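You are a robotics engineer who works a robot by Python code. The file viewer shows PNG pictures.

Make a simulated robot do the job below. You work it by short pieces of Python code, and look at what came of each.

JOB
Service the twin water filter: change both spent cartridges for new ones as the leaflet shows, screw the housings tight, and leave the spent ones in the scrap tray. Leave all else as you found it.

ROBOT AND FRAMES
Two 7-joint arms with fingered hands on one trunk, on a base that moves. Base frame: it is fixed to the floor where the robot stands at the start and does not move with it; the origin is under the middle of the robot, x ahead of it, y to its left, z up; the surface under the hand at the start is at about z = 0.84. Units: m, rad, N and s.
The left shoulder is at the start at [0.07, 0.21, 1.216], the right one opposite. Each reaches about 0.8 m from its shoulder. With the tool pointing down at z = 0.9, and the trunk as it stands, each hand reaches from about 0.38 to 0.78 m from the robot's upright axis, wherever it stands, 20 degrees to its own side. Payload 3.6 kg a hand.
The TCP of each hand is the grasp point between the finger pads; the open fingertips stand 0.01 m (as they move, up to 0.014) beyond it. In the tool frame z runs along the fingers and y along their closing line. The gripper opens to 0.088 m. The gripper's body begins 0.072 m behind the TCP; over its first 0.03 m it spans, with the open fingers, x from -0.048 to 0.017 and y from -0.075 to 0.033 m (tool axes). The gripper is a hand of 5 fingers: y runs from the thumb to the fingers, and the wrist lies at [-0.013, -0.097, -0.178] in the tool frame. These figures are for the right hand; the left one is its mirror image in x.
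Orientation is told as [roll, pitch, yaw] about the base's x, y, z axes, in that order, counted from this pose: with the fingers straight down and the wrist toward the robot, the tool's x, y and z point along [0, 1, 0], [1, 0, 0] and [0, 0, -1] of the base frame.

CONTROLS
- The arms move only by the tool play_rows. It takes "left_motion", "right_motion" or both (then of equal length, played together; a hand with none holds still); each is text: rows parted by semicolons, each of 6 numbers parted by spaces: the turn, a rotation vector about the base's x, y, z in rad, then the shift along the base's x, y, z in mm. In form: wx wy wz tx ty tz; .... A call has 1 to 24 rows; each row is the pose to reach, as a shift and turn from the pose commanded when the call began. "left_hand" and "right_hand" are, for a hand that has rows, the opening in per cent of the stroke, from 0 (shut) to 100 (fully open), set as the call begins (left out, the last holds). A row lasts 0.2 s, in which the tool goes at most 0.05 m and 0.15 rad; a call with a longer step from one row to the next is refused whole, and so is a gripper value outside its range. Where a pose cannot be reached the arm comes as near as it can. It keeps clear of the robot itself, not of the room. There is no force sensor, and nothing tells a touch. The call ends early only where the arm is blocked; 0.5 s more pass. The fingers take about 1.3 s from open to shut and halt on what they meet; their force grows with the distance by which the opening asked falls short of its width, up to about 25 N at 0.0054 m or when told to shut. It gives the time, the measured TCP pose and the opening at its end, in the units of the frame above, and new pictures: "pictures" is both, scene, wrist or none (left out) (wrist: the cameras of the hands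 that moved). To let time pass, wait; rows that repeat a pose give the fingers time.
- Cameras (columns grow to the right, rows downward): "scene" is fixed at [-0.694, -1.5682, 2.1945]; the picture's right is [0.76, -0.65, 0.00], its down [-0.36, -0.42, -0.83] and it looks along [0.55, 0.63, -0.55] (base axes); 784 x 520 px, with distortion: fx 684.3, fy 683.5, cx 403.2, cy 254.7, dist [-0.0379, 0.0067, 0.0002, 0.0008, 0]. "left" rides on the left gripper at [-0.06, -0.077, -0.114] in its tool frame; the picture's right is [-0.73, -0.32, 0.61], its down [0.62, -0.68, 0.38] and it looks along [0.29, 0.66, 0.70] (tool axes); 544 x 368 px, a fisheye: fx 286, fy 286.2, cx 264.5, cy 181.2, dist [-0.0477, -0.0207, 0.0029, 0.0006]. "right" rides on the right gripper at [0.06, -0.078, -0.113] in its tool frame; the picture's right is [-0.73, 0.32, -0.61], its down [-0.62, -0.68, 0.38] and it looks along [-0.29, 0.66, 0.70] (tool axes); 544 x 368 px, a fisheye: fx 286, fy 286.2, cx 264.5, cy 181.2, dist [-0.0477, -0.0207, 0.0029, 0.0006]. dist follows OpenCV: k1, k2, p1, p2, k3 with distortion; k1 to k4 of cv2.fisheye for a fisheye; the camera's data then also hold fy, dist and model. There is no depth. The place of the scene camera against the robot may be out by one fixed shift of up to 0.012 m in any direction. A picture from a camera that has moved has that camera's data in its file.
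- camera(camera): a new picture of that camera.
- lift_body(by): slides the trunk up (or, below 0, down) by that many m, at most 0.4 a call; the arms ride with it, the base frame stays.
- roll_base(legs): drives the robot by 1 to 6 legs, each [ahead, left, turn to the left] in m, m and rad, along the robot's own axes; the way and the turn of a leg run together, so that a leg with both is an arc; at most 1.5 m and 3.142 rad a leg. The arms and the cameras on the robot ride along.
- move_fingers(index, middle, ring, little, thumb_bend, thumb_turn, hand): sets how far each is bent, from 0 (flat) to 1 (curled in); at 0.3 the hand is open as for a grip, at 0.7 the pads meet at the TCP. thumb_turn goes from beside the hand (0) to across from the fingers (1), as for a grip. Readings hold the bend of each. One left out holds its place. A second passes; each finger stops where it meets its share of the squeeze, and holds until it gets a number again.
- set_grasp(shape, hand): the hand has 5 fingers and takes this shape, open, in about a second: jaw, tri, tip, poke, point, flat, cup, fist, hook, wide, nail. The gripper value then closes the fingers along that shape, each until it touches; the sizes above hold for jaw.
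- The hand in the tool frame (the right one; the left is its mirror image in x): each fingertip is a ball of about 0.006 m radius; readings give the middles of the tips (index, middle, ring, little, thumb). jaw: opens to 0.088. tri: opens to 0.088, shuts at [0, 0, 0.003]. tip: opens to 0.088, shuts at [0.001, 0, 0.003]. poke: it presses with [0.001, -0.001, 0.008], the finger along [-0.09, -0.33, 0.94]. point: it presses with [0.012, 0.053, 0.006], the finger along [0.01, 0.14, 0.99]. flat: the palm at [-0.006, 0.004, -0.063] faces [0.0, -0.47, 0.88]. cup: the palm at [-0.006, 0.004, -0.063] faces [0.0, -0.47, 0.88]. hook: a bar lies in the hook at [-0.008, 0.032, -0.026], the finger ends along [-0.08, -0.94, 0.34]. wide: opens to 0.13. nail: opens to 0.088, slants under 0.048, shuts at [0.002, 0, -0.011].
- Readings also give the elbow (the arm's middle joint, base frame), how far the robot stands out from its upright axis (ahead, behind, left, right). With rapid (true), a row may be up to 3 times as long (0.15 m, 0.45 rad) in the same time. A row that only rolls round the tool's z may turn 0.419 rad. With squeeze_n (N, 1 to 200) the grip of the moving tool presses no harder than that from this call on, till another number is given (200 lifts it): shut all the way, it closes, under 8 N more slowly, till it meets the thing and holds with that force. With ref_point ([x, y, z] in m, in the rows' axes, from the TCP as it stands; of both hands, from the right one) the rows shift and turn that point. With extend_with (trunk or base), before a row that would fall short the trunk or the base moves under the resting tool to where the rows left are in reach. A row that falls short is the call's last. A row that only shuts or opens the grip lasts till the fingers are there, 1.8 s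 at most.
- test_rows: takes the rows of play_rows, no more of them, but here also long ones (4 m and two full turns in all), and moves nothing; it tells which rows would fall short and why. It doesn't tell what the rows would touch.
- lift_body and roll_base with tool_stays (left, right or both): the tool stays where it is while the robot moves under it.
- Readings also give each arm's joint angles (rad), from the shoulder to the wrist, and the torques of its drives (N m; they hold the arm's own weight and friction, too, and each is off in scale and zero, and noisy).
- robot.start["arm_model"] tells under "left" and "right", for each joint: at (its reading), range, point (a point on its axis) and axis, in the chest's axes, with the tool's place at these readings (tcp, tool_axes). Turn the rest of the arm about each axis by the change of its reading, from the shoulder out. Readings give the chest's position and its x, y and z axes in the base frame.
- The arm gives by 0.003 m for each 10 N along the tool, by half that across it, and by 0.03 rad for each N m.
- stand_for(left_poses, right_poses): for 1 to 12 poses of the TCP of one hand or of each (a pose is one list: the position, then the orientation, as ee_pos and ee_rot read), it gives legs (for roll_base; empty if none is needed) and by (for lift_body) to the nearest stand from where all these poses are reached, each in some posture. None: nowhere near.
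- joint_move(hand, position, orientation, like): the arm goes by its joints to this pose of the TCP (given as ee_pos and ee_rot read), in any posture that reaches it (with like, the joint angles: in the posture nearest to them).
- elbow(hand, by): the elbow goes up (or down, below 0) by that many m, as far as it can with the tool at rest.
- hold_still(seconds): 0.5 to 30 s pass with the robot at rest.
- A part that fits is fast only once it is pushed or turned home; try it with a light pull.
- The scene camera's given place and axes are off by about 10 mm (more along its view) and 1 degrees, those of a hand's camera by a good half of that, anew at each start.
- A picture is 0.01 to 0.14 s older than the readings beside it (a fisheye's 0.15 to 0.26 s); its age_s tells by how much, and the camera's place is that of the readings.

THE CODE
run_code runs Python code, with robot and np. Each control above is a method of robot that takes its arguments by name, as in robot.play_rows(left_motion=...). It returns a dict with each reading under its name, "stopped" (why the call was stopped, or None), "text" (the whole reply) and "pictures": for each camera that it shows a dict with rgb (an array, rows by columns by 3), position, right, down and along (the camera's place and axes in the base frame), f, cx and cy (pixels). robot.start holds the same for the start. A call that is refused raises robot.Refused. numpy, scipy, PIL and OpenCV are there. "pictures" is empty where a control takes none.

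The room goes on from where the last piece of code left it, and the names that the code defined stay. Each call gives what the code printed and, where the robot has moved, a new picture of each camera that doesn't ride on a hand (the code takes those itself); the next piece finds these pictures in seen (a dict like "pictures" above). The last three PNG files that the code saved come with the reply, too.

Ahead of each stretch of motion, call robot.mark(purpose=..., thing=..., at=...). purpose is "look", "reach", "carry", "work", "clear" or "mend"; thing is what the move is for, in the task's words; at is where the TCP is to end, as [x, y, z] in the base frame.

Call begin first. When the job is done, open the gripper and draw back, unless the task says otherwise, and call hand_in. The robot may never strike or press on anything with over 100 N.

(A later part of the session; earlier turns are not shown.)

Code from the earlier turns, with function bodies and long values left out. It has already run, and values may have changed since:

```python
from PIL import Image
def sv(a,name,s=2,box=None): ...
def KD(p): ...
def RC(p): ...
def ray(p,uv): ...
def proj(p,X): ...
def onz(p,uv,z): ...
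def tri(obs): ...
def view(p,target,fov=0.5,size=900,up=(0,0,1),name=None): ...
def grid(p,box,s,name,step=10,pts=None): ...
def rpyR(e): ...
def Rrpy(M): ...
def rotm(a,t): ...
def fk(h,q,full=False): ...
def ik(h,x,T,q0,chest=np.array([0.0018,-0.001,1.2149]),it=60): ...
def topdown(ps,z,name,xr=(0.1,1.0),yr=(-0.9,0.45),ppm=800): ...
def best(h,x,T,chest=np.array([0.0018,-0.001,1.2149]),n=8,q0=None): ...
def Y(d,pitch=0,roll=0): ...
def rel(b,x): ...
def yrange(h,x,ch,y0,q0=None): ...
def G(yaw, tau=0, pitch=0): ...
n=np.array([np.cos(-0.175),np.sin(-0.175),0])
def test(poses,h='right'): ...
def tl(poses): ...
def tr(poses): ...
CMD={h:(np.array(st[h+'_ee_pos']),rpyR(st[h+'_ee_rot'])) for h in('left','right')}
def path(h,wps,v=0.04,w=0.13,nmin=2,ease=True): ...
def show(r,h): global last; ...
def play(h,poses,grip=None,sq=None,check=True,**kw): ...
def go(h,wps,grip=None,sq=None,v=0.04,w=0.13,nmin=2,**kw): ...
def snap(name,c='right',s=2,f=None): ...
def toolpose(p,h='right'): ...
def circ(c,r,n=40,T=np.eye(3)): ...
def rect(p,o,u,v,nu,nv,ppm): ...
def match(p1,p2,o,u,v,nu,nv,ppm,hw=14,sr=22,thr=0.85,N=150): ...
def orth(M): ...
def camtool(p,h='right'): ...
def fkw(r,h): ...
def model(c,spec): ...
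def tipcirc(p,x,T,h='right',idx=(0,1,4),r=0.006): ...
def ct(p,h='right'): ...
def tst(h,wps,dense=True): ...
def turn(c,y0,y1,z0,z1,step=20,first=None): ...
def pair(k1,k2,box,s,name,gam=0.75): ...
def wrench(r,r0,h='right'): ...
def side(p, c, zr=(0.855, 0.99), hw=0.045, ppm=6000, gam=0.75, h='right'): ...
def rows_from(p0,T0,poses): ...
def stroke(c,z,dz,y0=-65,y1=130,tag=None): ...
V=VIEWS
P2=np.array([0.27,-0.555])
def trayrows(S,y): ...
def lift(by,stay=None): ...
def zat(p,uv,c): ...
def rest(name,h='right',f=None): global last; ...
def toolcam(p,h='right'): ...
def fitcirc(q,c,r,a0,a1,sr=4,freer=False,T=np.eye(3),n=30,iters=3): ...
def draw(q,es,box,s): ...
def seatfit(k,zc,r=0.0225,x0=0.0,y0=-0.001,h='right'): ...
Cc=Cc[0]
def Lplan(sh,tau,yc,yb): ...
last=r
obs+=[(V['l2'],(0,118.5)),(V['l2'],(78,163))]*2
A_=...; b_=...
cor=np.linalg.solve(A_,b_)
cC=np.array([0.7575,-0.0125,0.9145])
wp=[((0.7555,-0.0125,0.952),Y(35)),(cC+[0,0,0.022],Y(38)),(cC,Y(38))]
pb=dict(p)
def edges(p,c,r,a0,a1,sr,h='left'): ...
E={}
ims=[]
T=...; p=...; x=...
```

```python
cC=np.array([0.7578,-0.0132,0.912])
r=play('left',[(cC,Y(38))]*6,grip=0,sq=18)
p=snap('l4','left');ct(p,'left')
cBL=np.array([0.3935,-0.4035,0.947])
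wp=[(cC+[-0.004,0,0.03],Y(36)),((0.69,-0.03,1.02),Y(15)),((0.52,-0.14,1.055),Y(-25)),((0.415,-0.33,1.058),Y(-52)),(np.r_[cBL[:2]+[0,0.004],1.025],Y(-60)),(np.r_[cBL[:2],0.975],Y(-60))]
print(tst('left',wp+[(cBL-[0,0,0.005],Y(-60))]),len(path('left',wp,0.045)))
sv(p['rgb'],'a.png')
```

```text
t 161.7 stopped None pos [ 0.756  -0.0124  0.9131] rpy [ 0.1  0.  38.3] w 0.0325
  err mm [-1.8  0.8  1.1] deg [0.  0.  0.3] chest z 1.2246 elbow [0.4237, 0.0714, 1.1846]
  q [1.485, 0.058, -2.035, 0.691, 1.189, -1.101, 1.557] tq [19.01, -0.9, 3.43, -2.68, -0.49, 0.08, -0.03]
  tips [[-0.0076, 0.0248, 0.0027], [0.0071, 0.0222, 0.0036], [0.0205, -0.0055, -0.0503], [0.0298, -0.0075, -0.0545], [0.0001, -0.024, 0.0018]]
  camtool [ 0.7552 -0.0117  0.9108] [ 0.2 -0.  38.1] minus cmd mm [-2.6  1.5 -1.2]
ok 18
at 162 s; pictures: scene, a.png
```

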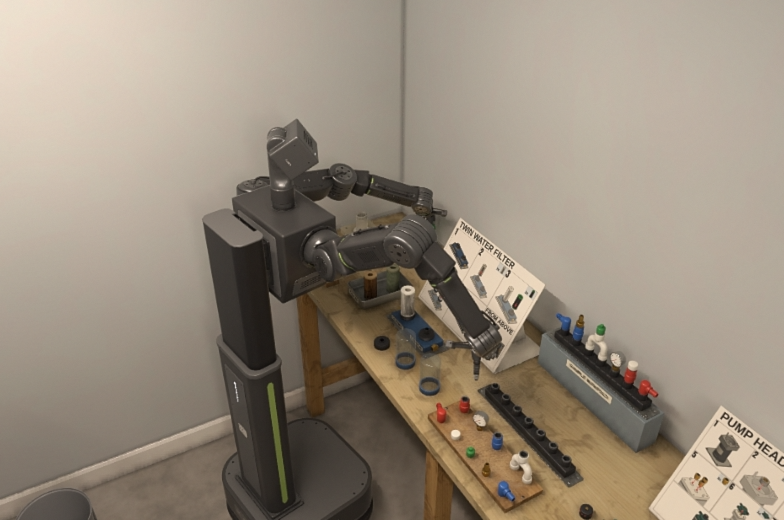

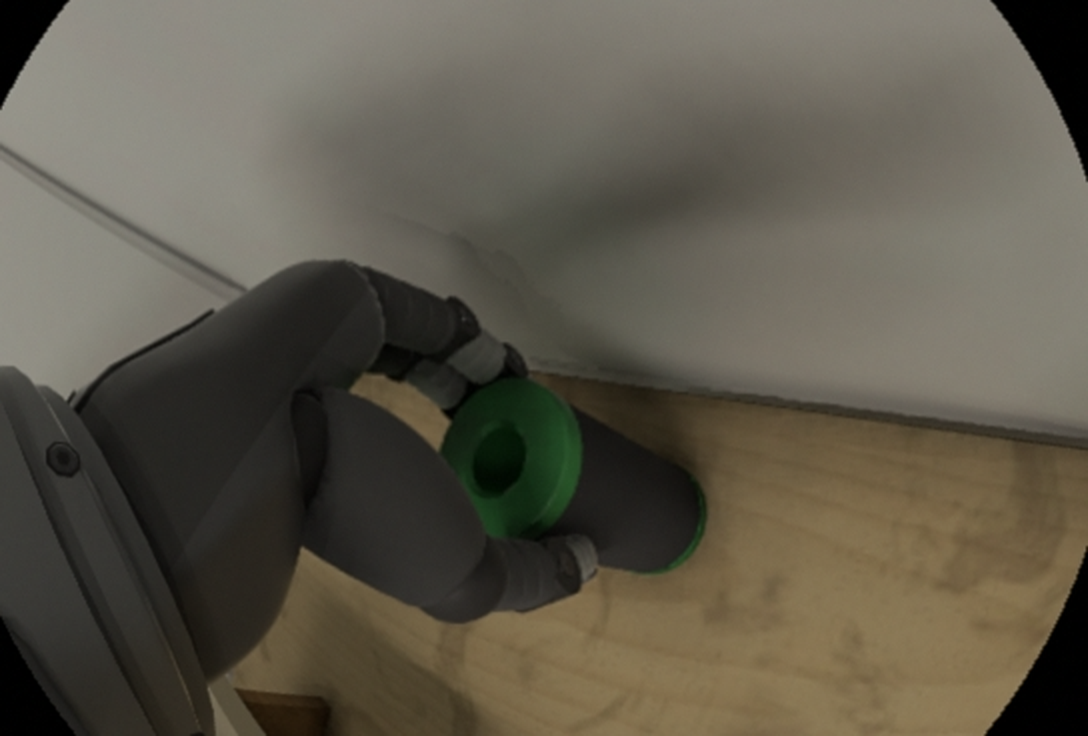

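```python
robot.mark(purpose='carry',thing='new carbon cartridge to right seat',at=list(cBL))
go('left',wp,v=0.045)
p=rest('l5','left',f='a.png')
```

```text
t 166.7 stopped None pos [ 0.3919 -0.4021  0.9767] rpy [  0.2   0.1 -60. ] w 0.0312
  err mm [-1.6  1.4  1.7] deg [ 0.2 -0.1 -0. ] chest z 1.2214 elbow [0.4068, -0.0229, 1.1749]
  q [1.412, -0.243, -1.662, 1.604, 0.902, -1.105, 0.944] tq [12.59, -1.29, 6.89, 0.04, -0.39, 0.4, 0.03]
  tips [[-0.0076, 0.0248, 0.0027], [0.0075, 0.0216, 0.0032], [0.0211, -0.0037, -0.0553], [0.0307, -0.0044, -0.0586], [-0.0001, -0.0231, 0.0023]]
  camtool [ 0.3917 -0.4003  0.9742] [  0.1   0.2 -60.1] minus cmd mm [-1.8  3.2 -0.8]
at 167 s; pictures: scene, a.png
```

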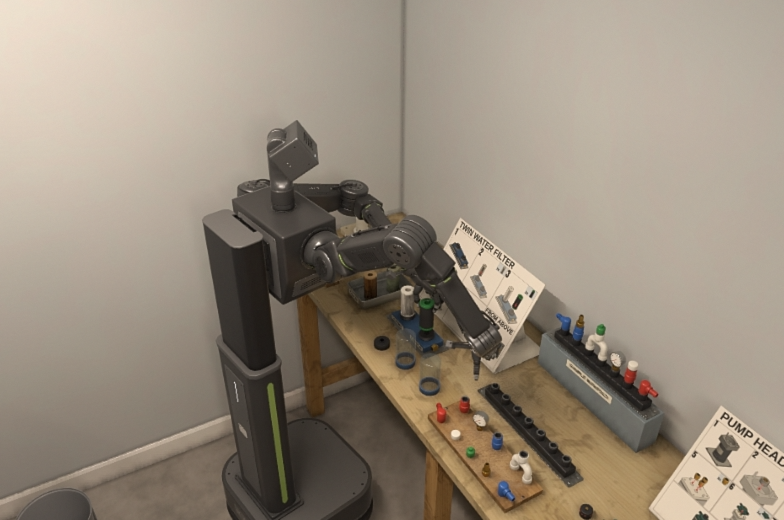

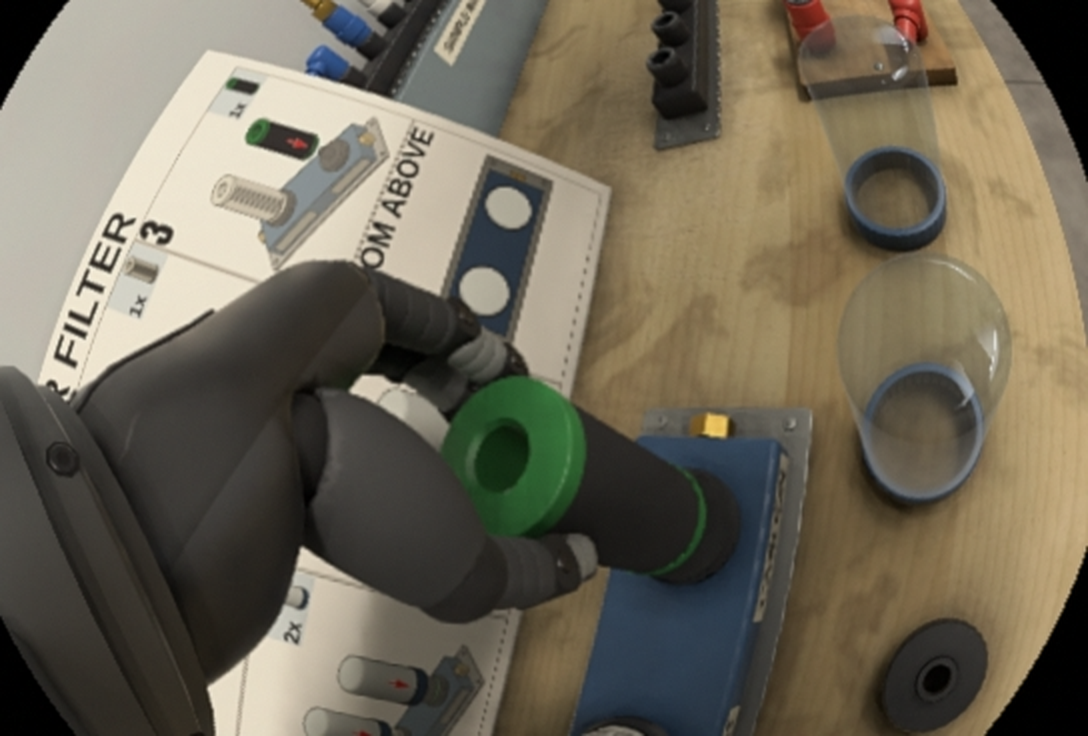

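```python
q=toolcam(V['c1'])
c1_,_,f1,e1=fitcirc(q,(-0.001,0,0.0745),0.022,-125,15,sr=2.5);c2_,_,f2,e2=fitcirc(q,(0,-0.001,0.0862),0.026,-110,40,sr=3)
print('ref',c1_,c2_,f1,f2);ims=[draw(q,[e1,e2],(150,210,250,310),6)]
def seatfitL(k,zt=None):
    q=toolcam(V[k],'left');zt=zt or 0.5*(camtool(V[k],'left')[0][2]+V[k]['r']['left_ee_pos'][2])
    c1,_,f1,e1=fitcirc(q,(0,0.001,0.072),0.022,170,295,sr=2);c2,_,f2,e2=fitcirc(q,(0,0.002,zt-0.864),0.026,140,285,sr=4)
    print(k,c1,f1,c2,f2,'seat-cart mm',(c2-c1)[:2]*1000);return draw(q,[e1,e2],(290,210,390,310),6),c1,c2
im,c1_,c2_=seatfitL('l5');ims.append(im)
q=toolcam(V['l5'],'left');print('top',fitcirc(q,(0,0,-0.009),0.022,175,270,sr=4)[:3])
q=toolcam(V['l4'],'left');print('l4 top',fitcirc(q,(0,0,-0.009),0.022,175,270,sr=4)[:3],fitcirc(q,(0,0.001,0.072),0.022,170,295,sr=2)[:3])
Image.fromarray(np.hstack(ims)).save('a.png')
```

```text
ref [-0.0014  0.0002  0.0745] [-0.0013  0.0008  0.0862] 0.2 0.1
l5 [0.001  0.0009 0.072 ] 0.2 [0.0023 0.0042 0.1115] 0.2 seat-cart mm [1.2519 3.313 ]
top (array([ 0.0002,  0.0001, -0.009 ]), 0.022, 0.21)
l4 top (array([ 0.0012,  0.0002, -0.009 ]), 0.022, 0.19) (array([0.0005, 0.0008, 0.072 ]), 0.022, 0.25)
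at 167 s; pictures: a.png
```

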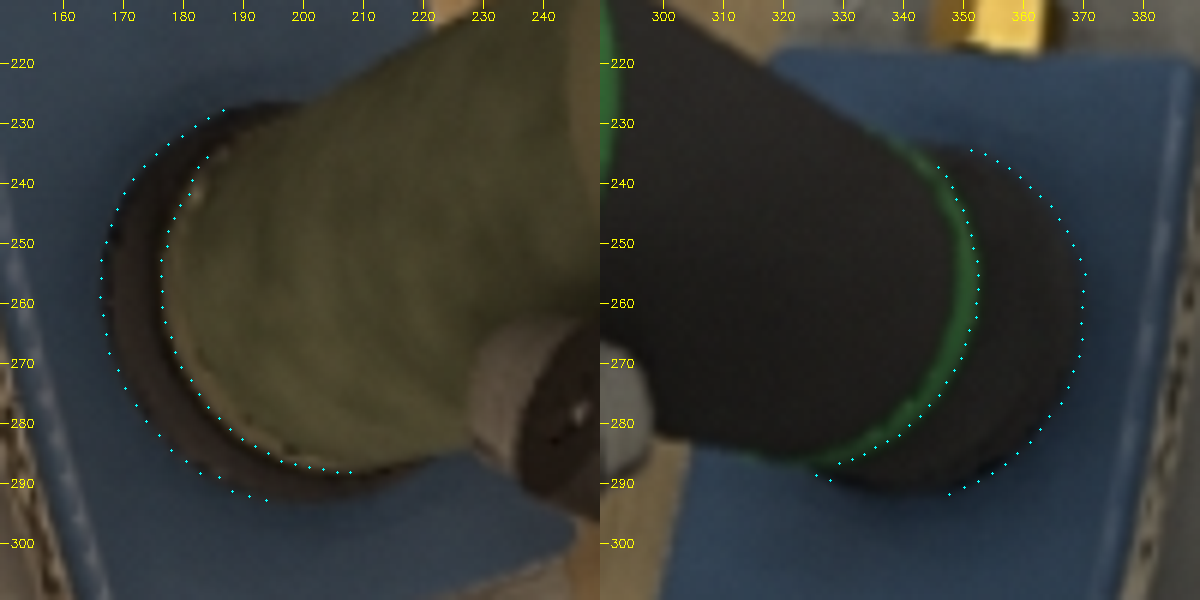

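```python
robot.mark(purpose='work',thing='seat new carbon cartridge',at=[0.396,-0.405,0.946])
c0=cBL[:2]+[0.0024,-0.0018]
r=play('left',[(np.r_[c0,0.970],Y(-60)),(np.r_[c0,0.966],Y(-60))])
p=rest('l6','left');im,c1_,c2_=seatfitL('l6');Image.fromarray(im).save('a.png')
```

```text
t 168.0 stopped None pos [ 0.394  -0.4037  0.9675] rpy [  0.2   0.1 -60. ] w 0.0312
  err mm [-1.9  1.6  1.5] deg [ 0.2 -0.1 -0. ] chest z 1.226 elbow [0.4006, -0.0242, 1.1574]
  q [1.335, -0.244, -1.641, 1.576, 0.85, -1.124, 0.899] tq [12.35, -2.58, 7.04, 1.11, -0.46, 0.34, 0.06]
  tips [[-0.0076, 0.0248, 0.0027], [0.0075, 0.0216, 0.0032], [0.0211, -0.0037, -0.0553], [0.0307, -0.0044, -0.0586], [-0.0001, -0.0231, 0.0023]]
  camtool [ 0.3941 -0.4027  0.9663] [  0.1   0.3 -60.1] minus cmd mm [-1.8  2.6  0.3]
l6 [0.0009 0.001  0.072 ] 0.28 [0.0016 0.0009 0.1028] 0.11 seat-cart mm [ 0.6535 -0.0778]
at 169 s; pictures: scene, a.png
```

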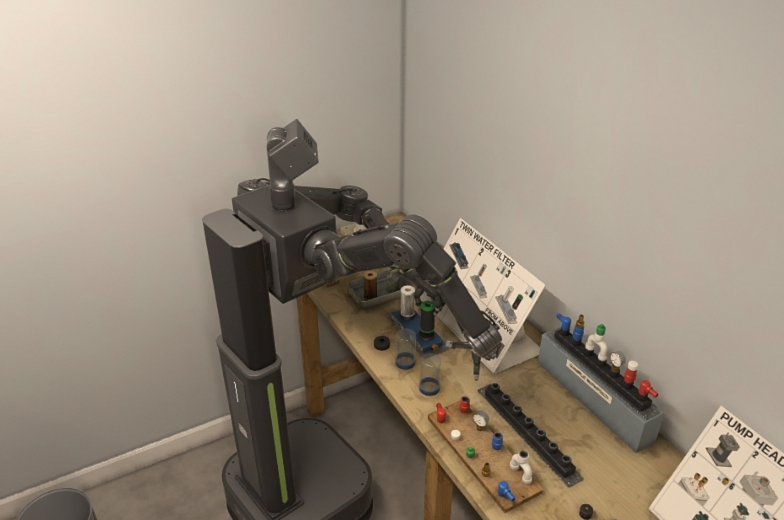

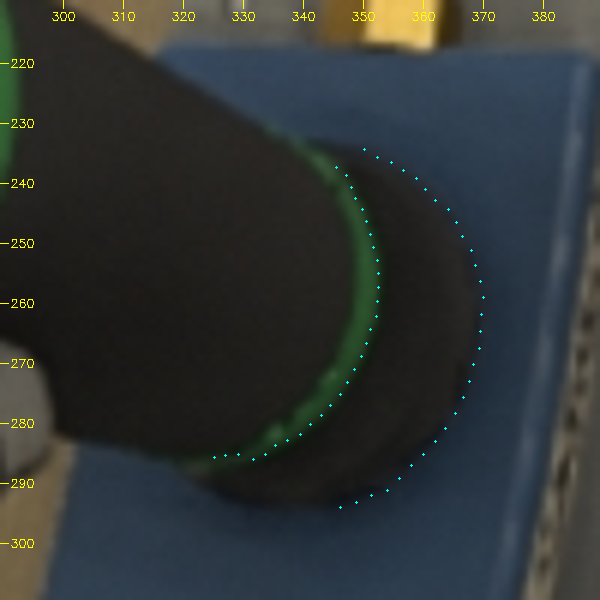

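```python
c0=c0+[0.0003,0.0006]
r=play('left',[(np.r_[c0,z],Y(-60)) for z in (0.963,0.959,0.954,0.949,0.946,0.946)])
p=snap('l7','left');ct(p,'left');print(wrench(r,V['l6']['r'],'left'));im,c1_,c2_=seatfitL('l7');Image.fromarray(im).save('a.png')
```

```text
t 170.0 stopped None pos [ 0.3943 -0.4028  0.9495] rpy [  0.1   0.1 -59.8] w 0.0314
  err mm [-1.9  1.9  3.5] deg [ 0.2 -0.   0.2] chest z 1.2247 elbow [0.3937, -0.0215, 1.1327]
  q [1.251, -0.239, -1.627, 1.56, 0.782, -1.136, 0.864] tq [9.63, -3.62, 3.93, 0.55, 0.22, 0.19, -0.06]
  tips [[-0.006, 0.0233, 0.0027], [0.0066, 0.0217, 0.0031], [0.0211, -0.0037, -0.0553], [0.0307, -0.0044, -0.0586], [-0.0003, -0.0241, 0.0024]]
  camtool [ 0.394  -0.403   0.9483] [  0.2   0.1 -60. ] minus cmd mm [-2.2  1.7  2.3]
[-2.01 -3.43 -8.56  0.34 -0.12 -0.04]
l7 [0.0005 0.0012 0.072 ] 0.15 [0.0017 0.0014 0.0849] 0.21 seat-cart mm [1.2022 0.2319]
at 170 s; pictures: scene, a.png
```

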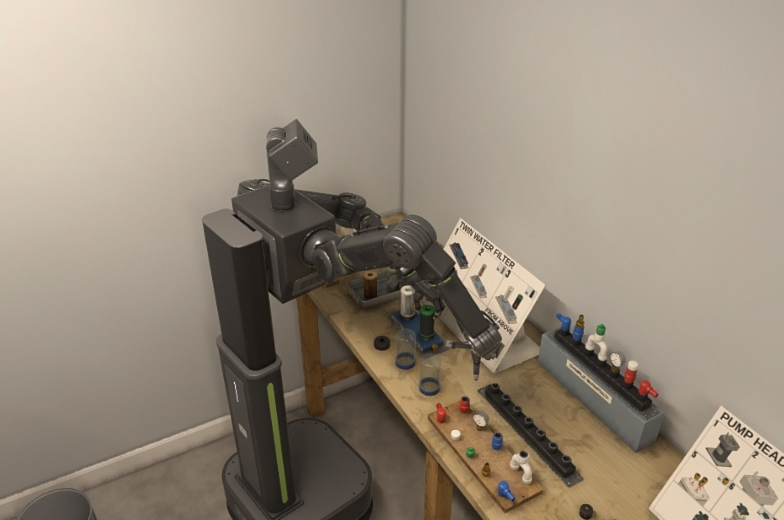

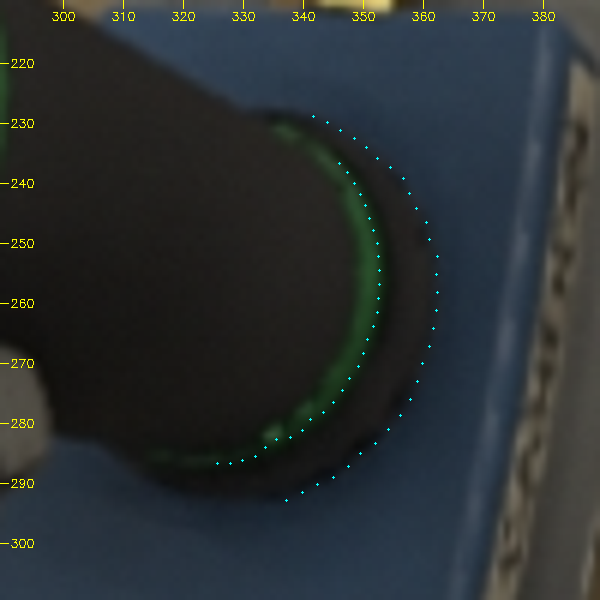

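```python
r=play('left',[(np.r_[c0,z],Y(-60)) for z in (0.944,0.9425,0.9425)])
p=snap('l8','left');ct(p,'left');print(wrench(r,V['l6']['r'],'left'));im,c1_,c2_=seatfitL('l8')
robot.mark(purpose='clear',thing='new carbon cartridge',at=[0.52,-0.10,1.12])
r=play('left',[(np.r_[c0,0.947],Y(-60))]*4+[(np.r_[c0,0.965],Y(-60)),(np.r_[c0,0.995],Y(-60))],grip=80)
p=snap('l9','left',f='a.png')
wp=[((0.42,-0.33,1.05),Y(-55)),((0.52,-0.11,1.11),Y(-25))]
print(tst('left',wp))
q,e=ik('left',wp[0][0],wp[0][1],r['left_joint angles'],np.array(r['chest position']));q,e=ik('left',wp[1][0],wp[1][1],q,np.array(r['chest position']));print(q,e,fk('left',q,True)[2][3])
```

```text
t 170.7 stopped None pos [ 0.3946 -0.4034  0.9493] rpy [  0.1  -0.1 -59.9] w 0.0312
  err mm [-1.6  1.3  6.8] deg [ 0.  -0.1  0.1] chest z 1.2249 elbow [0.3938, -0.0234, 1.1325]
  q [1.25, -0.241, -1.628, 1.555, 0.78, -1.133, 0.862] tq [7.28, -2.34, 1.1, 0.23, 0.59, -0.16, -0.1]
  tips [[-0.007, 0.0235, 0.0034], [0.0066, 0.0217, 0.0031], [0.0211, -0.0037, -0.0553], [0.0307, -0.0044, -0.0586], [-0.0003, -0.0241, 0.0024]]
  camtool [ 0.3933 -0.4024  0.9475] [  0.2  -0.1 -60.1] minus cmd mm [-2.9  2.3  5. ]
[ -3.29  -0.72 -16.23  -0.35  -0.38  -0.07]
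l8 [0.0003 0.0009 0.072 ] 0.19 [0.0015 0.0009 0.0844] 0.28 seat-cart mm [ 1.1431 -0.0151]
t 172.5 stopped None pos [ 0.3946 -0.402   0.9956] rpy [  0.1   0.1 -59.9] w 0.0724
  err mm [-1.6  2.7  0.6] deg [ 0.2 -0.   0.1] chest z 1.2253 elbow [0.4031, -0.0218, 1.1595]
  q [1.339, -0.243, -1.553, 1.604, 0.871, -1.204, 0.859] tq [12.88, -3.03, 7.29, 1.01, -0.29, 0.31, -0.01]
  tips [[-0.0071, 0.0408, 0.004], [0.0071, 0.0408, 0.004], [0.0211, -0.0056, -0.0467], [0.0302, -0.0071, -0.0537], [0.0001, -0.0414, 0.0033]]
ok
[ 1.5988  0.5932 -1.3918  2.0877  1.1263 -1.4113  1.07  ] 5.574590559737389e-06 [0.3378 0.36   0.013 ]
at 172 s; pictures: scene, a.png
```

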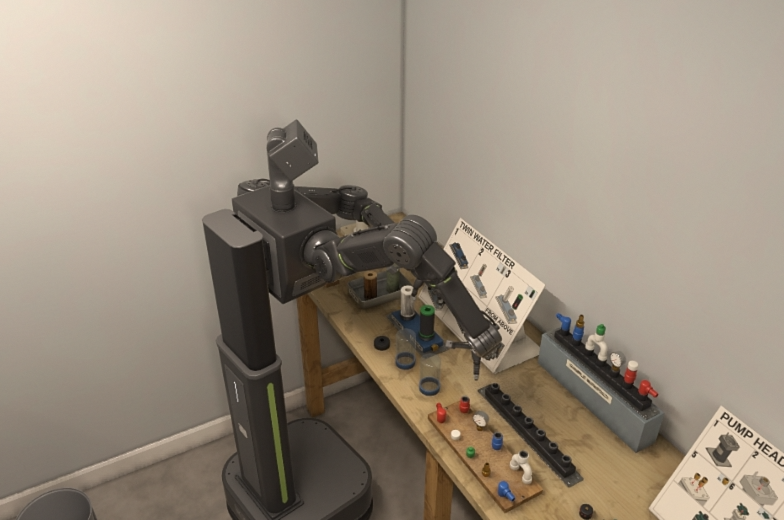

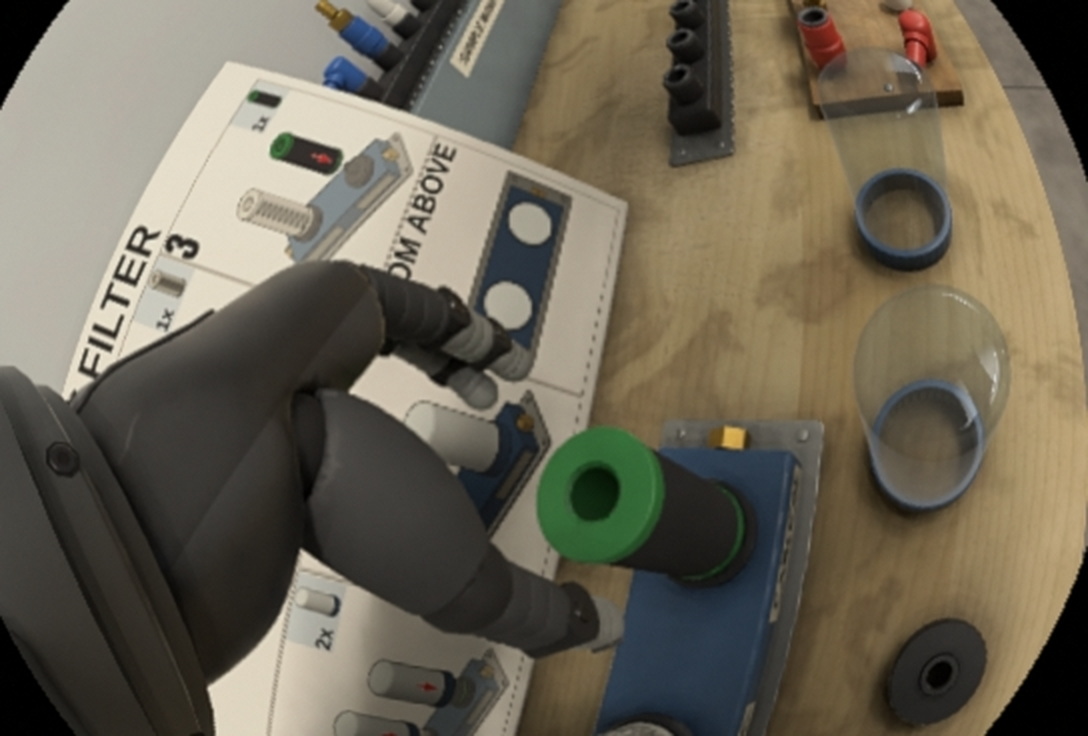

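```python
ch=np.array(last['chest position'])
for tgt,yw,pt in [((0.66,-0.12,1.13),-25,0),((0.66,-0.12,1.13),-25,-25),((0.64,-0.13,1.14),-15,-30),((0.62,-0.14,1.14),-20,-35)]:
    wp=[((0.45,-0.31,1.06),Y(-52,pt/3)),(tgt,Y(yw,pt))];q=np.array(last['left_joint angles'])
    for x,T in path('left',wp): q,e=ik('left',x,T,q,ch)
    print(tgt,yw,pt,q.round(2),round(e,4),fk('left',q,True)[2][3].round(3),tst('left',wp))
```

```text
(0.66, -0.12, 1.13) -25 0 [ 1.54  0.37 -1.27  1.44  1.14 -1.33  0.62] 0.0 [0.364 0.296 0.001] ok
(0.66, -0.12, 1.13) -25 -25 [ 1.41  0.56 -1.29  1.81  0.67 -1.04  0.93] 0.0 [ 0.34   0.351 -0.037] ok
(0.64, -0.13, 1.14) -15 -30 [ 1.41  0.51 -1.33  1.93  0.43 -1.27  1.2 ] 0.0 [ 0.347  0.337 -0.037] ok
(0.62, -0.14, 1.14) -20 -35 [ 1.36  0.55 -1.33  2.03  0.33 -1.21  1.22] 0.0 [ 0.34   0.348 -0.05 ] ok
at 172 s; pictures: scene
```

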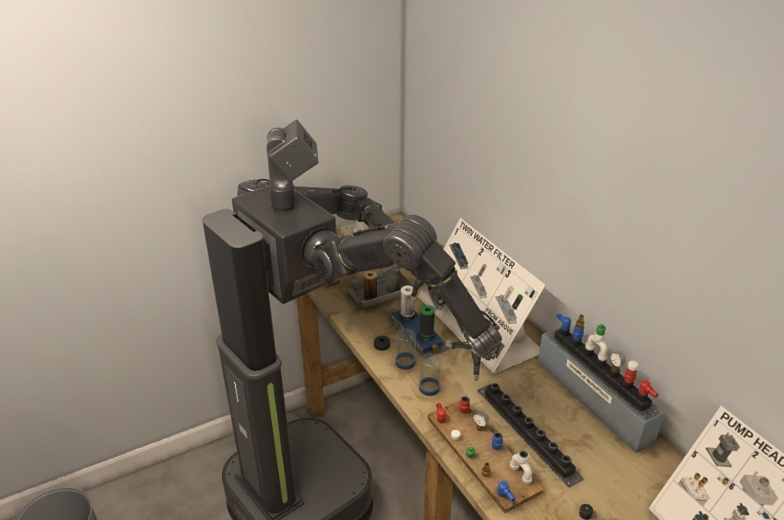

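```python
for tgt,yw,pt in [((0.62,-0.145,1.2),0,0),((0.66,-0.15,1.15),10,0),((0.66,-0.16,1.15),20,0),((0.64,-0.17,1.15),15,-10),((0.66,-0.15,1.13),30,-10)]:
    wp=[((0.45,-0.30,1.07),Y(-45,pt/3)),(tgt,Y(yw,pt))];q=np.array(last['left_joint angles'])
    for x,T in path('left',wp): q,e=ik('left',x,T,q,ch)
    print(tgt,yw,pt,q.round(2),round(e,4),fk('left',q,True)[2][3].round(3),tst('left',wp))
```

```text
(0.62, -0.145, 1.2) 0 0 [ 1.99  0.26 -1.66  1.48  1.37 -1.41  1.25] 0.0 [0.346 0.264 0.123] ok
(0.66, -0.15, 1.15) 10 0 [ 1.89  0.15 -1.71  1.3   1.27 -1.41  1.36] 0.0 [0.361 0.23  0.093] ok
(0.66, -0.16, 1.15) 20 0 [ 1.98  0.04 -1.87  1.21  1.41 -1.41  1.51] 0.0 [0.353 0.197 0.116] ok
(0.64, -0.17, 1.15) 15 -10 [ 2.01  0.08 -1.87  1.46  1.21 -1.41  1.67] 0.0001 [0.35  0.21  0.123] ok
(0.66, -0.15, 1.13) 30 -10 [ 2.06 -0.04 -2.07  1.29  1.38 -1.41  1.83] 0.0 [0.344 0.174 0.131] ok
at 172 s; pictures: scene
```

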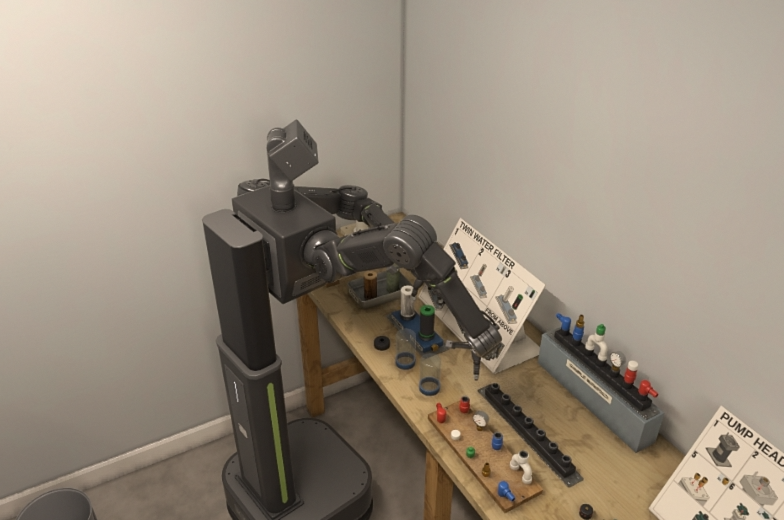

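```python
robot.mark(purpose='clear',thing='new carbon cartridge',at=[0.655,-0.15,1.16])
r=go('left',[((0.45,-0.30,1.07),Y(-45)),((0.655,-0.15,1.16),Y(10))],v=0.045)
print(r['stands out'],r['robot x, y, heading'])
```

```text
t 175.7 stopped None pos [ 0.6521 -0.1491  1.1623] rpy [0.1 0.  9.9] w 0.0724
  err mm [-2.9  0.9  2.3] deg [ 0.1  0.  -0.1] chest z 1.224 elbow [0.3925, 0.0922, 1.3686]
  q [2.096, 0.129, -1.96, 1.351, 1.508, -1.25, 1.403] tq [15.86, 2.33, 5.36, -3.18, -0.56, 0.15, 0.0]
  tips [[-0.0071, 0.0408, 0.004], [0.0071, 0.0408, 0.004], [0.0211, -0.0056, -0.0467], [0.0301, -0.0065, -0.0522], [0.0001, -0.0414, 0.0033]]
[0.663, 0.267, 0.292, 0.672] [0.0516, -0.1326, -0.001]
at 176 s; pictures: scene
```

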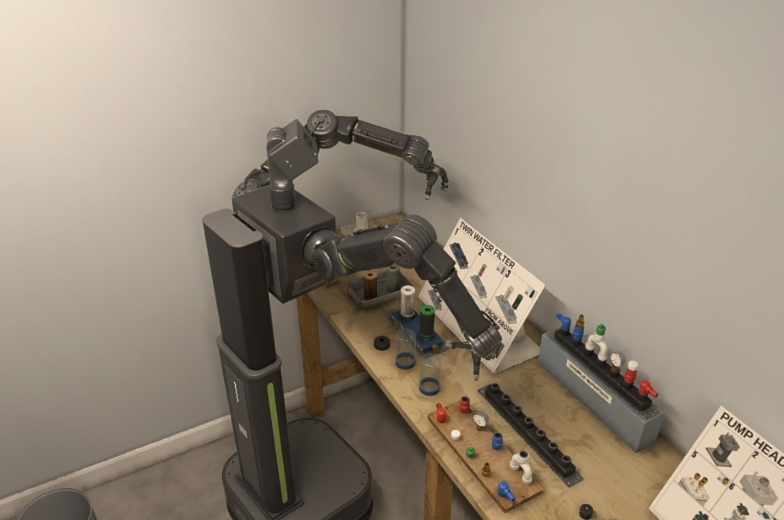

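```python
robot.mark(purpose='reach',thing='right housing',at=[0.27,-0.555,0.93])
r=robot.roll_base(legs=[[-0.05,0.13,0]]);last=r
print(r['stopped'],r['robot x, y, heading'],r['left_elbow'],r['left_ee_pos'])
CMD['right']=(np.r_[P2,0.985],Y(35));CMD['left']=(CMD['left'][0]+[-0.05,0.13,0],CMD['left'][1])
show(r,'right')
p=rest('h8',f='a.png')
def collarfit(k,zc,c0=(0,0),sr=3):
    q=toolcam(V[k]);return fitcirc(q,(c0[0],c0[1],zc),0.031,-125,20,sr=sr)
for k in ['h7','h8']:
    zt=camtool(V[k])[0][2];f=collarfit(k,zt-0.84);print(k,f[:3])
Image.fromarray(draw(toolcam(V['h8']),[f[3]],(120,200,280,320),6)).save('b.png')
```

```text
None [0.0001, -0.0002, 0.001] [0.3428, 0.2214, 1.3679] [0.6027, -0.0216, 1.1615]
t 177.8 stopped None pos [ 0.2698 -0.5552  0.9854] rpy [ 0.  -0.1 35.2] w 0.0739
  err mm [-0.2 -0.2  0.4] deg [ 0.1 -0.1  0.2] chest z 1.2247 elbow [0.0967, -0.4672, 1.3946]
  q [-0.075, 2.248, -1.161, 1.742, 0.515, 0.82, 0.833] tq [4.11, 13.65, 2.02, -2.48, 0.26, 0.34, 0.05]
  tips [[0.0068, 0.0422, 0.0044], [-0.0075, 0.0414, 0.0047], [-0.0213, -0.0061, -0.0456], [-0.0311, -0.0072, -0.0522], [-0.0003, -0.0435, 0.0022]]
  camtool [ 0.2687 -0.553   0.9868] [-0.  -0.3 35.4] minus cmd mm [-1.3  2.   1.8]
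h7 (array([-0.0018, -0.0034,  0.1465]), 0.031, 0.28)
h8 (array([-0.0012, -0.0028,  0.1468]), 0.031, 0.25)
at 178 s; pictures: scene, a.png, b.png
```

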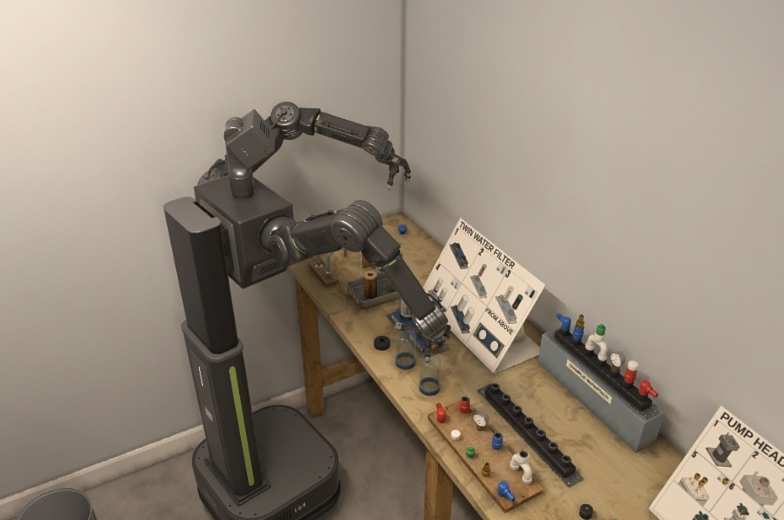

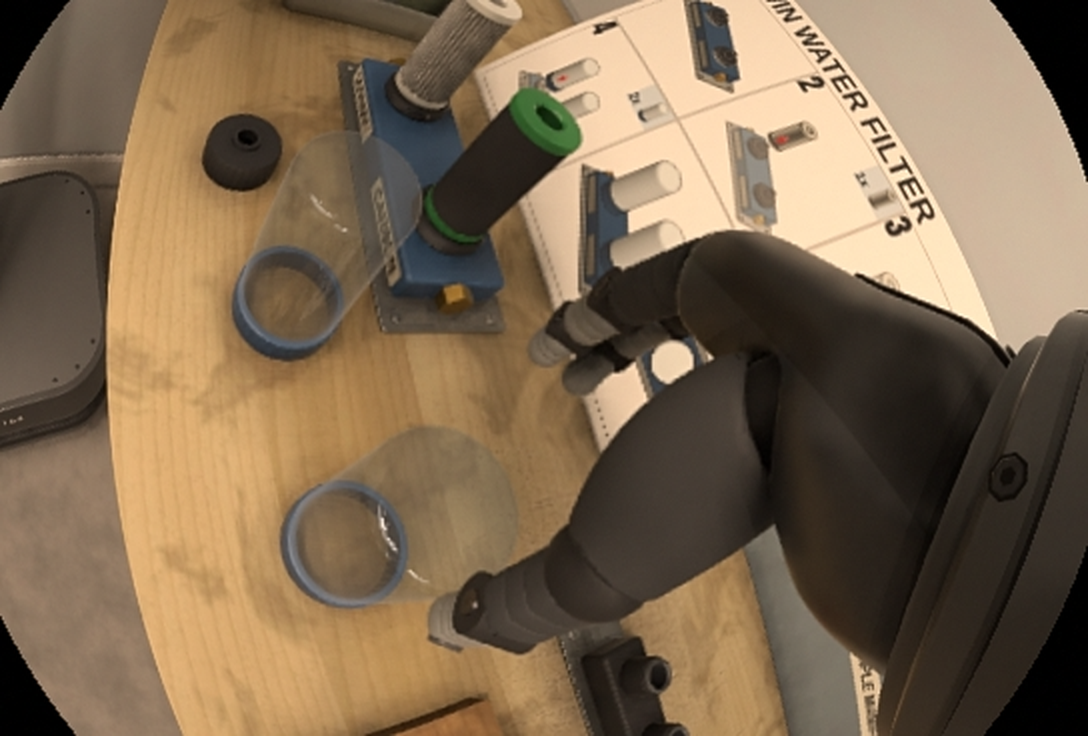

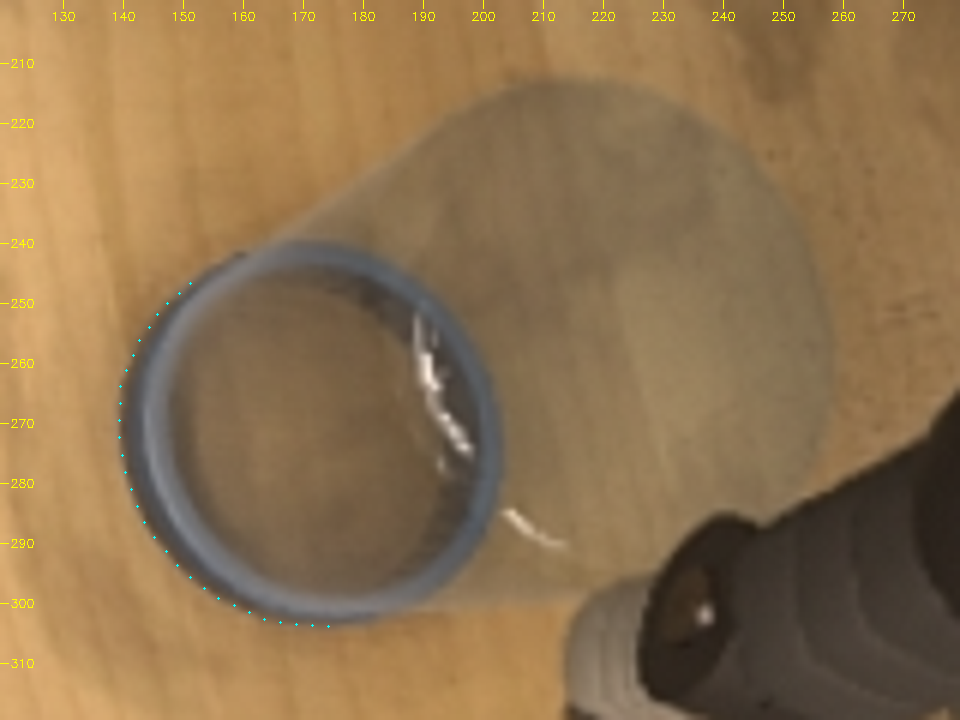

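```python
for k,zc in [('r10',0.9566-0.8665),('s4a',0.9585-0.8675),('a4a',0.958-0.867),('h2',0.092),('h5',0.091),('h1',0.091),('h4',0.091)]: print(k,collarfit(k,zc)[:3])
d=Y(35)@np.array([-0.0008,-0.0022,0]);P2g=P2+d[:2];print(P2g)
go('right',[(np.r_[P2g,0.95],Y(35)),(np.r_[P2g,0.929],Y(35))],v=0.025,grip=82)
r=play('right',[(np.r_[P2g,0.929],Y(35))]*5,grip=0,sq=200)
p=snap('g1',f='a.png');ct(p);print(collarfit('g1',0.091)[:3])
```

```text
r10 (array([-0.0002,  0.0008,  0.0901]), 0.031, 0.3)
s4a (array([-0.0005,  0.0014,  0.091 ]), 0.031, 0.32)
a4a (array([-0.0003, -0.0014,  0.091 ]), 0.031, 0.25)
h2 (array([-0.0004,  0.0015,  0.092 ]), 0.031, 1.57)
h5 (array([-0.0026,  0.    ,  0.091 ]), 0.031, 0.23)
h1 (array([-0.0024,  0.0005,  0.091 ]), 0.031, 0.31)
h4 (array([0.0003, 0.0005, 0.091 ]), 0.031, 0.21)
[ 0.2687 -0.5569]
t 179.6 stopped None pos [ 0.2683 -0.5556  0.9281] rpy [-0.1 -0.1 35.3] w 0.0739
  err mm [-0.4  1.3 -0.9] deg [-0.  -0.2  0.3] chest z 1.2251 elbow [0.0956, -0.4924, 1.3502]
  q [-0.099, 2.089, -1.141, 1.679, 0.497, 0.742, 0.78] tq [3.65, 13.45, 2.51, -2.16, 0.18, 0.34, 0.04]
  tips [[0.0068, 0.0422, 0.0044], [-0.0075, 0.0414, 0.0047], [-0.0213, -0.0061, -0.0456], [-0.0311, -0.0072, -0.0522], [-0.0003, -0.0435, 0.0022]]
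t 181.9 stopped None pos [ 0.2683 -0.5556  0.9282] rpy [-0.1  0.  35.2] w 0.0432
  err mm [-0.4  1.3 -0.8] deg [-0.1 -0.1  0.2] chest z 1.2251 elbow [0.0956, -0.4924, 1.3502]
  q [-0.098, 2.089, -1.143, 1.679, 0.499, 0.74, 0.78] tq [4.11, 13.6, 2.52, -2.33, 0.18, 0.45, 0.09]
  tips [[0.0082, 0.0305, 0.0028], [-0.0071, 0.0314, 0.0033], [-0.0213, -0.0066, -0.0521], [-0.03, -0.007, -0.0567], [-0.0002, -0.0308, 0.0029]]
  camtool [ 0.2687 -0.5552  0.9303] [-0.2 -0.1 35.3] minus cmd mm [0.  1.7 1.3]
(array([0.0003, 0.0008, 0.091 ]), 0.031, 0.31)
at 182 s; pictures: scene, a.png
```

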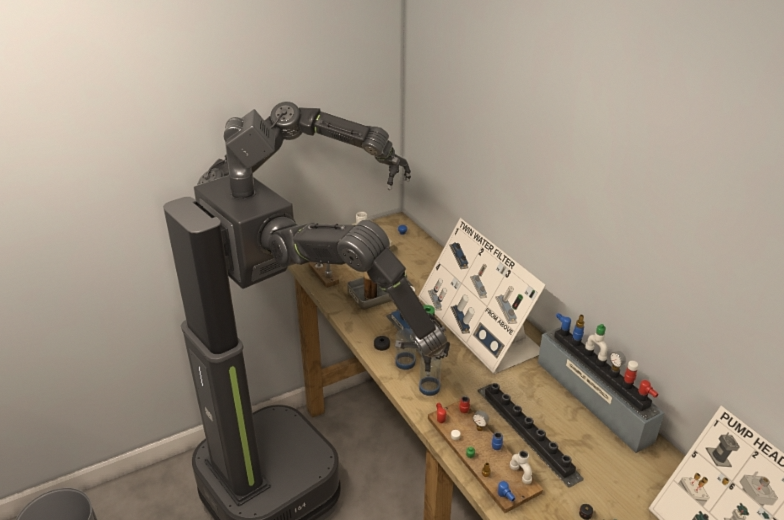

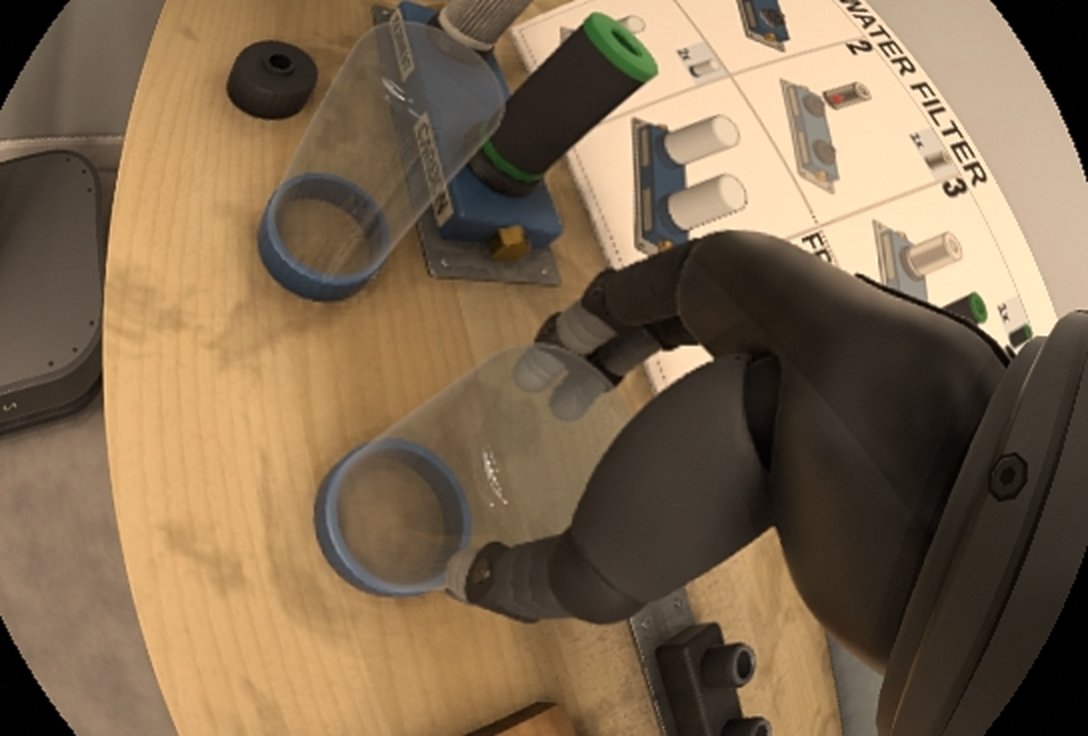

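```python
cB=np.array([0.3932,-0.4052])
robot.mark(purpose='carry',thing='right housing onto carbon cartridge',at=[0.3932,-0.4052,0.963])
lift(0.026)
wp=[((0.285,-0.545,1.015),Y(42)),((0.345,-0.465,1.068),Y(70)),(np.r_[cB,1.068],Y(100))]
print(tst('right',wp+[(np.r_[cB,0.96],Y(140))]))
go('right',wp,v=0.04)
p=rest('g2')
q=toolcam(p);zt=camtool(p)[0][2]
f1=collarfit('g2',0.0905);f2=fitcirc(q,(0,0,zt-0.864),0.026,-110,40,sr=3)
f3=fitcirc(q,(0,0,zt-0.9655),0.0215,40,200,sr=3)
print(f1[:3],f2[:3],f3[:3]);Image.fromarray(draw(q,[f1[3],f2[3],f3[3]],(110,200,260,320),7)).save('a.png')
```

```text
t 183.0 stopped None pos [ 0.2686 -0.5559  0.9552] rpy [-0.1  0.  35.2] w 0.0432
  err mm [-0.1  1.   0.2] deg [-0.1 -0.1  0.2] chest z 1.2509 elbow [0.0952, -0.4916, 1.3795]
  q [-0.105, 2.093, -1.141, 1.682, 0.506, 0.742, 0.775] tq [3.51, 14.37, 2.73, -2.09, 0.16, 0.41, 0.12]
  tips [[0.0082, 0.0305, 0.0028], [-0.0071, 0.0314, 0.0033], [-0.0203, -0.0057, -0.0547], [-0.0311, -0.0056, -0.0592], [-0.0002, -0.0308, 0.0029]]
ok
t 185.8 stopped None pos [ 0.393  -0.4048  1.0679] rpy [  0.   -0.2 100.3] w 0.043
  err mm [-0.2  0.4 -0.1] deg [0.2 0.  0.3] chest z 1.2498 elbow [0.1853, -0.4417, 1.4184]
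  q [-0.469, 2.32, -0.248, 1.641, -0.089, 1.201, 0.892] tq [9.19, 8.95, 4.2, -2.83, 0.38, 0.36, 0.13]
  tips [[0.0082, 0.0305, 0.0028], [-0.0071, 0.0314, 0.0033], [-0.0203, -0.0057, -0.0547], [-0.0311, -0.0056, -0.0592], [-0.0002, -0.0308, 0.0029]]
  camtool [ 0.3928 -0.4025  1.0688] [ -0.1  -0.2 100.3] minus cmd mm [-0.4  2.7  0.8]
(array([0.0004, 0.0006, 0.0905]), 0.031, 0.2) (array([ 0.0001, -0.0012,  0.2048]), 0.026, 0.1) (array([ 0.0012, -0.0019,  0.1033]), 0.0215, 0.19)
at 186 s; pictures: scene, a.png
```

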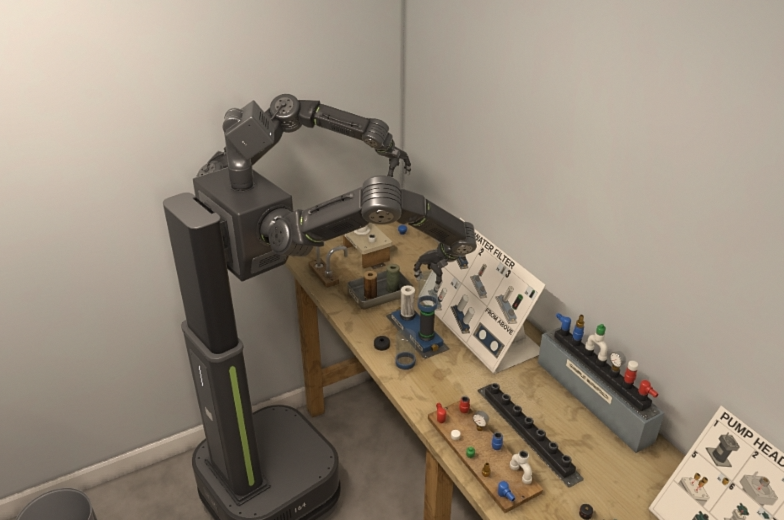

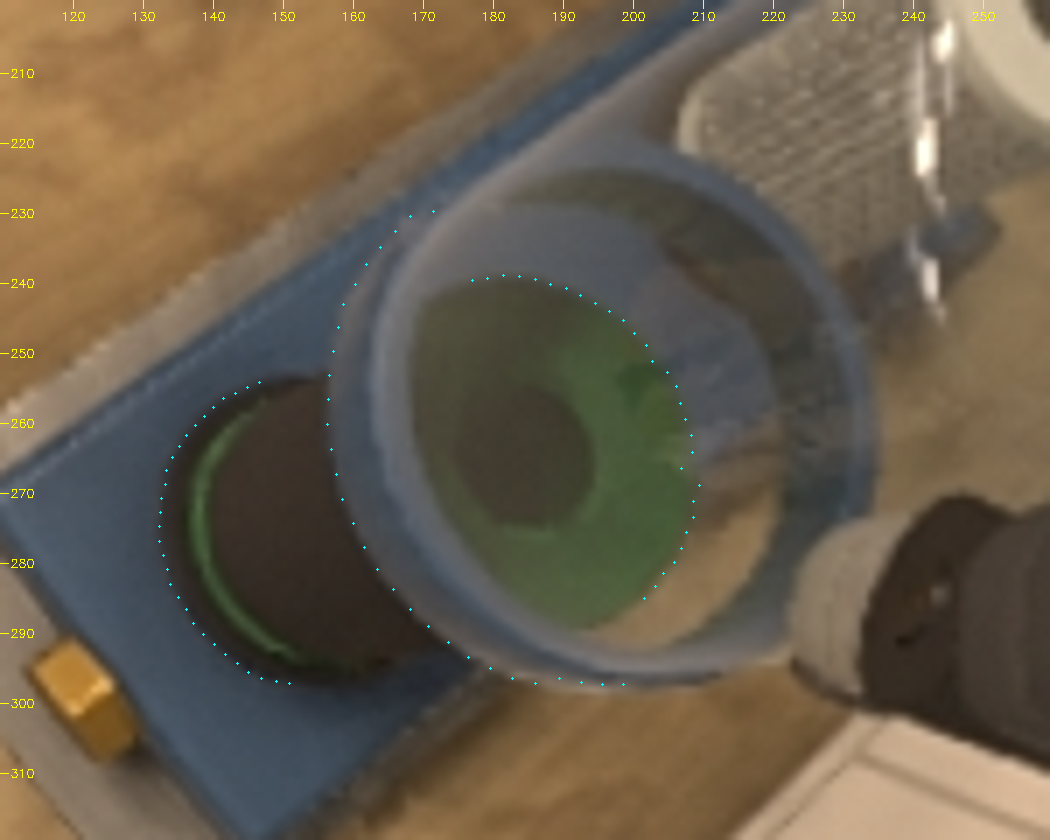

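```python
cB=np.array([0.3937,-0.4061])
go('right',[(np.r_[cB,1.045],Y(106)),(np.r_[cB,0.973],Y(140))],v=0.018)
p=rest('g3')
q=toolcam(p);zt=camtool(p)[0][2]
f1=collarfit('g3',0.0905,sr=2);f2=fitcirc(q,(0,0,zt-0.864),0.026,-80,-10,sr=2);f3=fitcirc(q,(0,0,zt-0.9655),0.0215,40,200,sr=3)
print(f1[:3],f2[:3],f3[:3]);Image.fromarray(draw(q,[f1[3],f2[3],f3[3]],(100,170,320,320),5)).save('a.png')
```

```text
t 188.2 stopped None pos [ 0.3929 -0.4041  0.9738] rpy [ -0.2  -0.3 140.4] w 0.0433
  err mm [-0.8  2.   0.8] deg [0.4 0.1 0.4] chest z 1.2499 elbow [0.2652, -0.4278, 1.3566]
  q [-0.937, 2.361, 0.044, 1.48, -0.356, 1.292, 0.424] tq [12.54, 6.27, 3.06, -2.17, 0.07, 0.51, 0.13]
  tips [[0.0064, 0.0312, 0.0039], [-0.0071, 0.0314, 0.0033], [-0.0209, -0.004, -0.0549], [-0.0309, -0.0035, -0.0592], [0.0012, -0.0314, 0.0029]]
  camtool [ 0.3925 -0.4028  0.9746] [ -0.2  -0.3 140.6] minus cmd mm [-1.2  3.3  1.6]
(array([-0.0008,  0.    ,  0.0905]), 0.031, 0.92) (array([-0.0007,  0.001 ,  0.1106]), 0.026, 0.39) (array([0.0003, 0.0018, 0.0091]), 0.0215, 0.24)
at 189 s; pictures: scene, a.png
```

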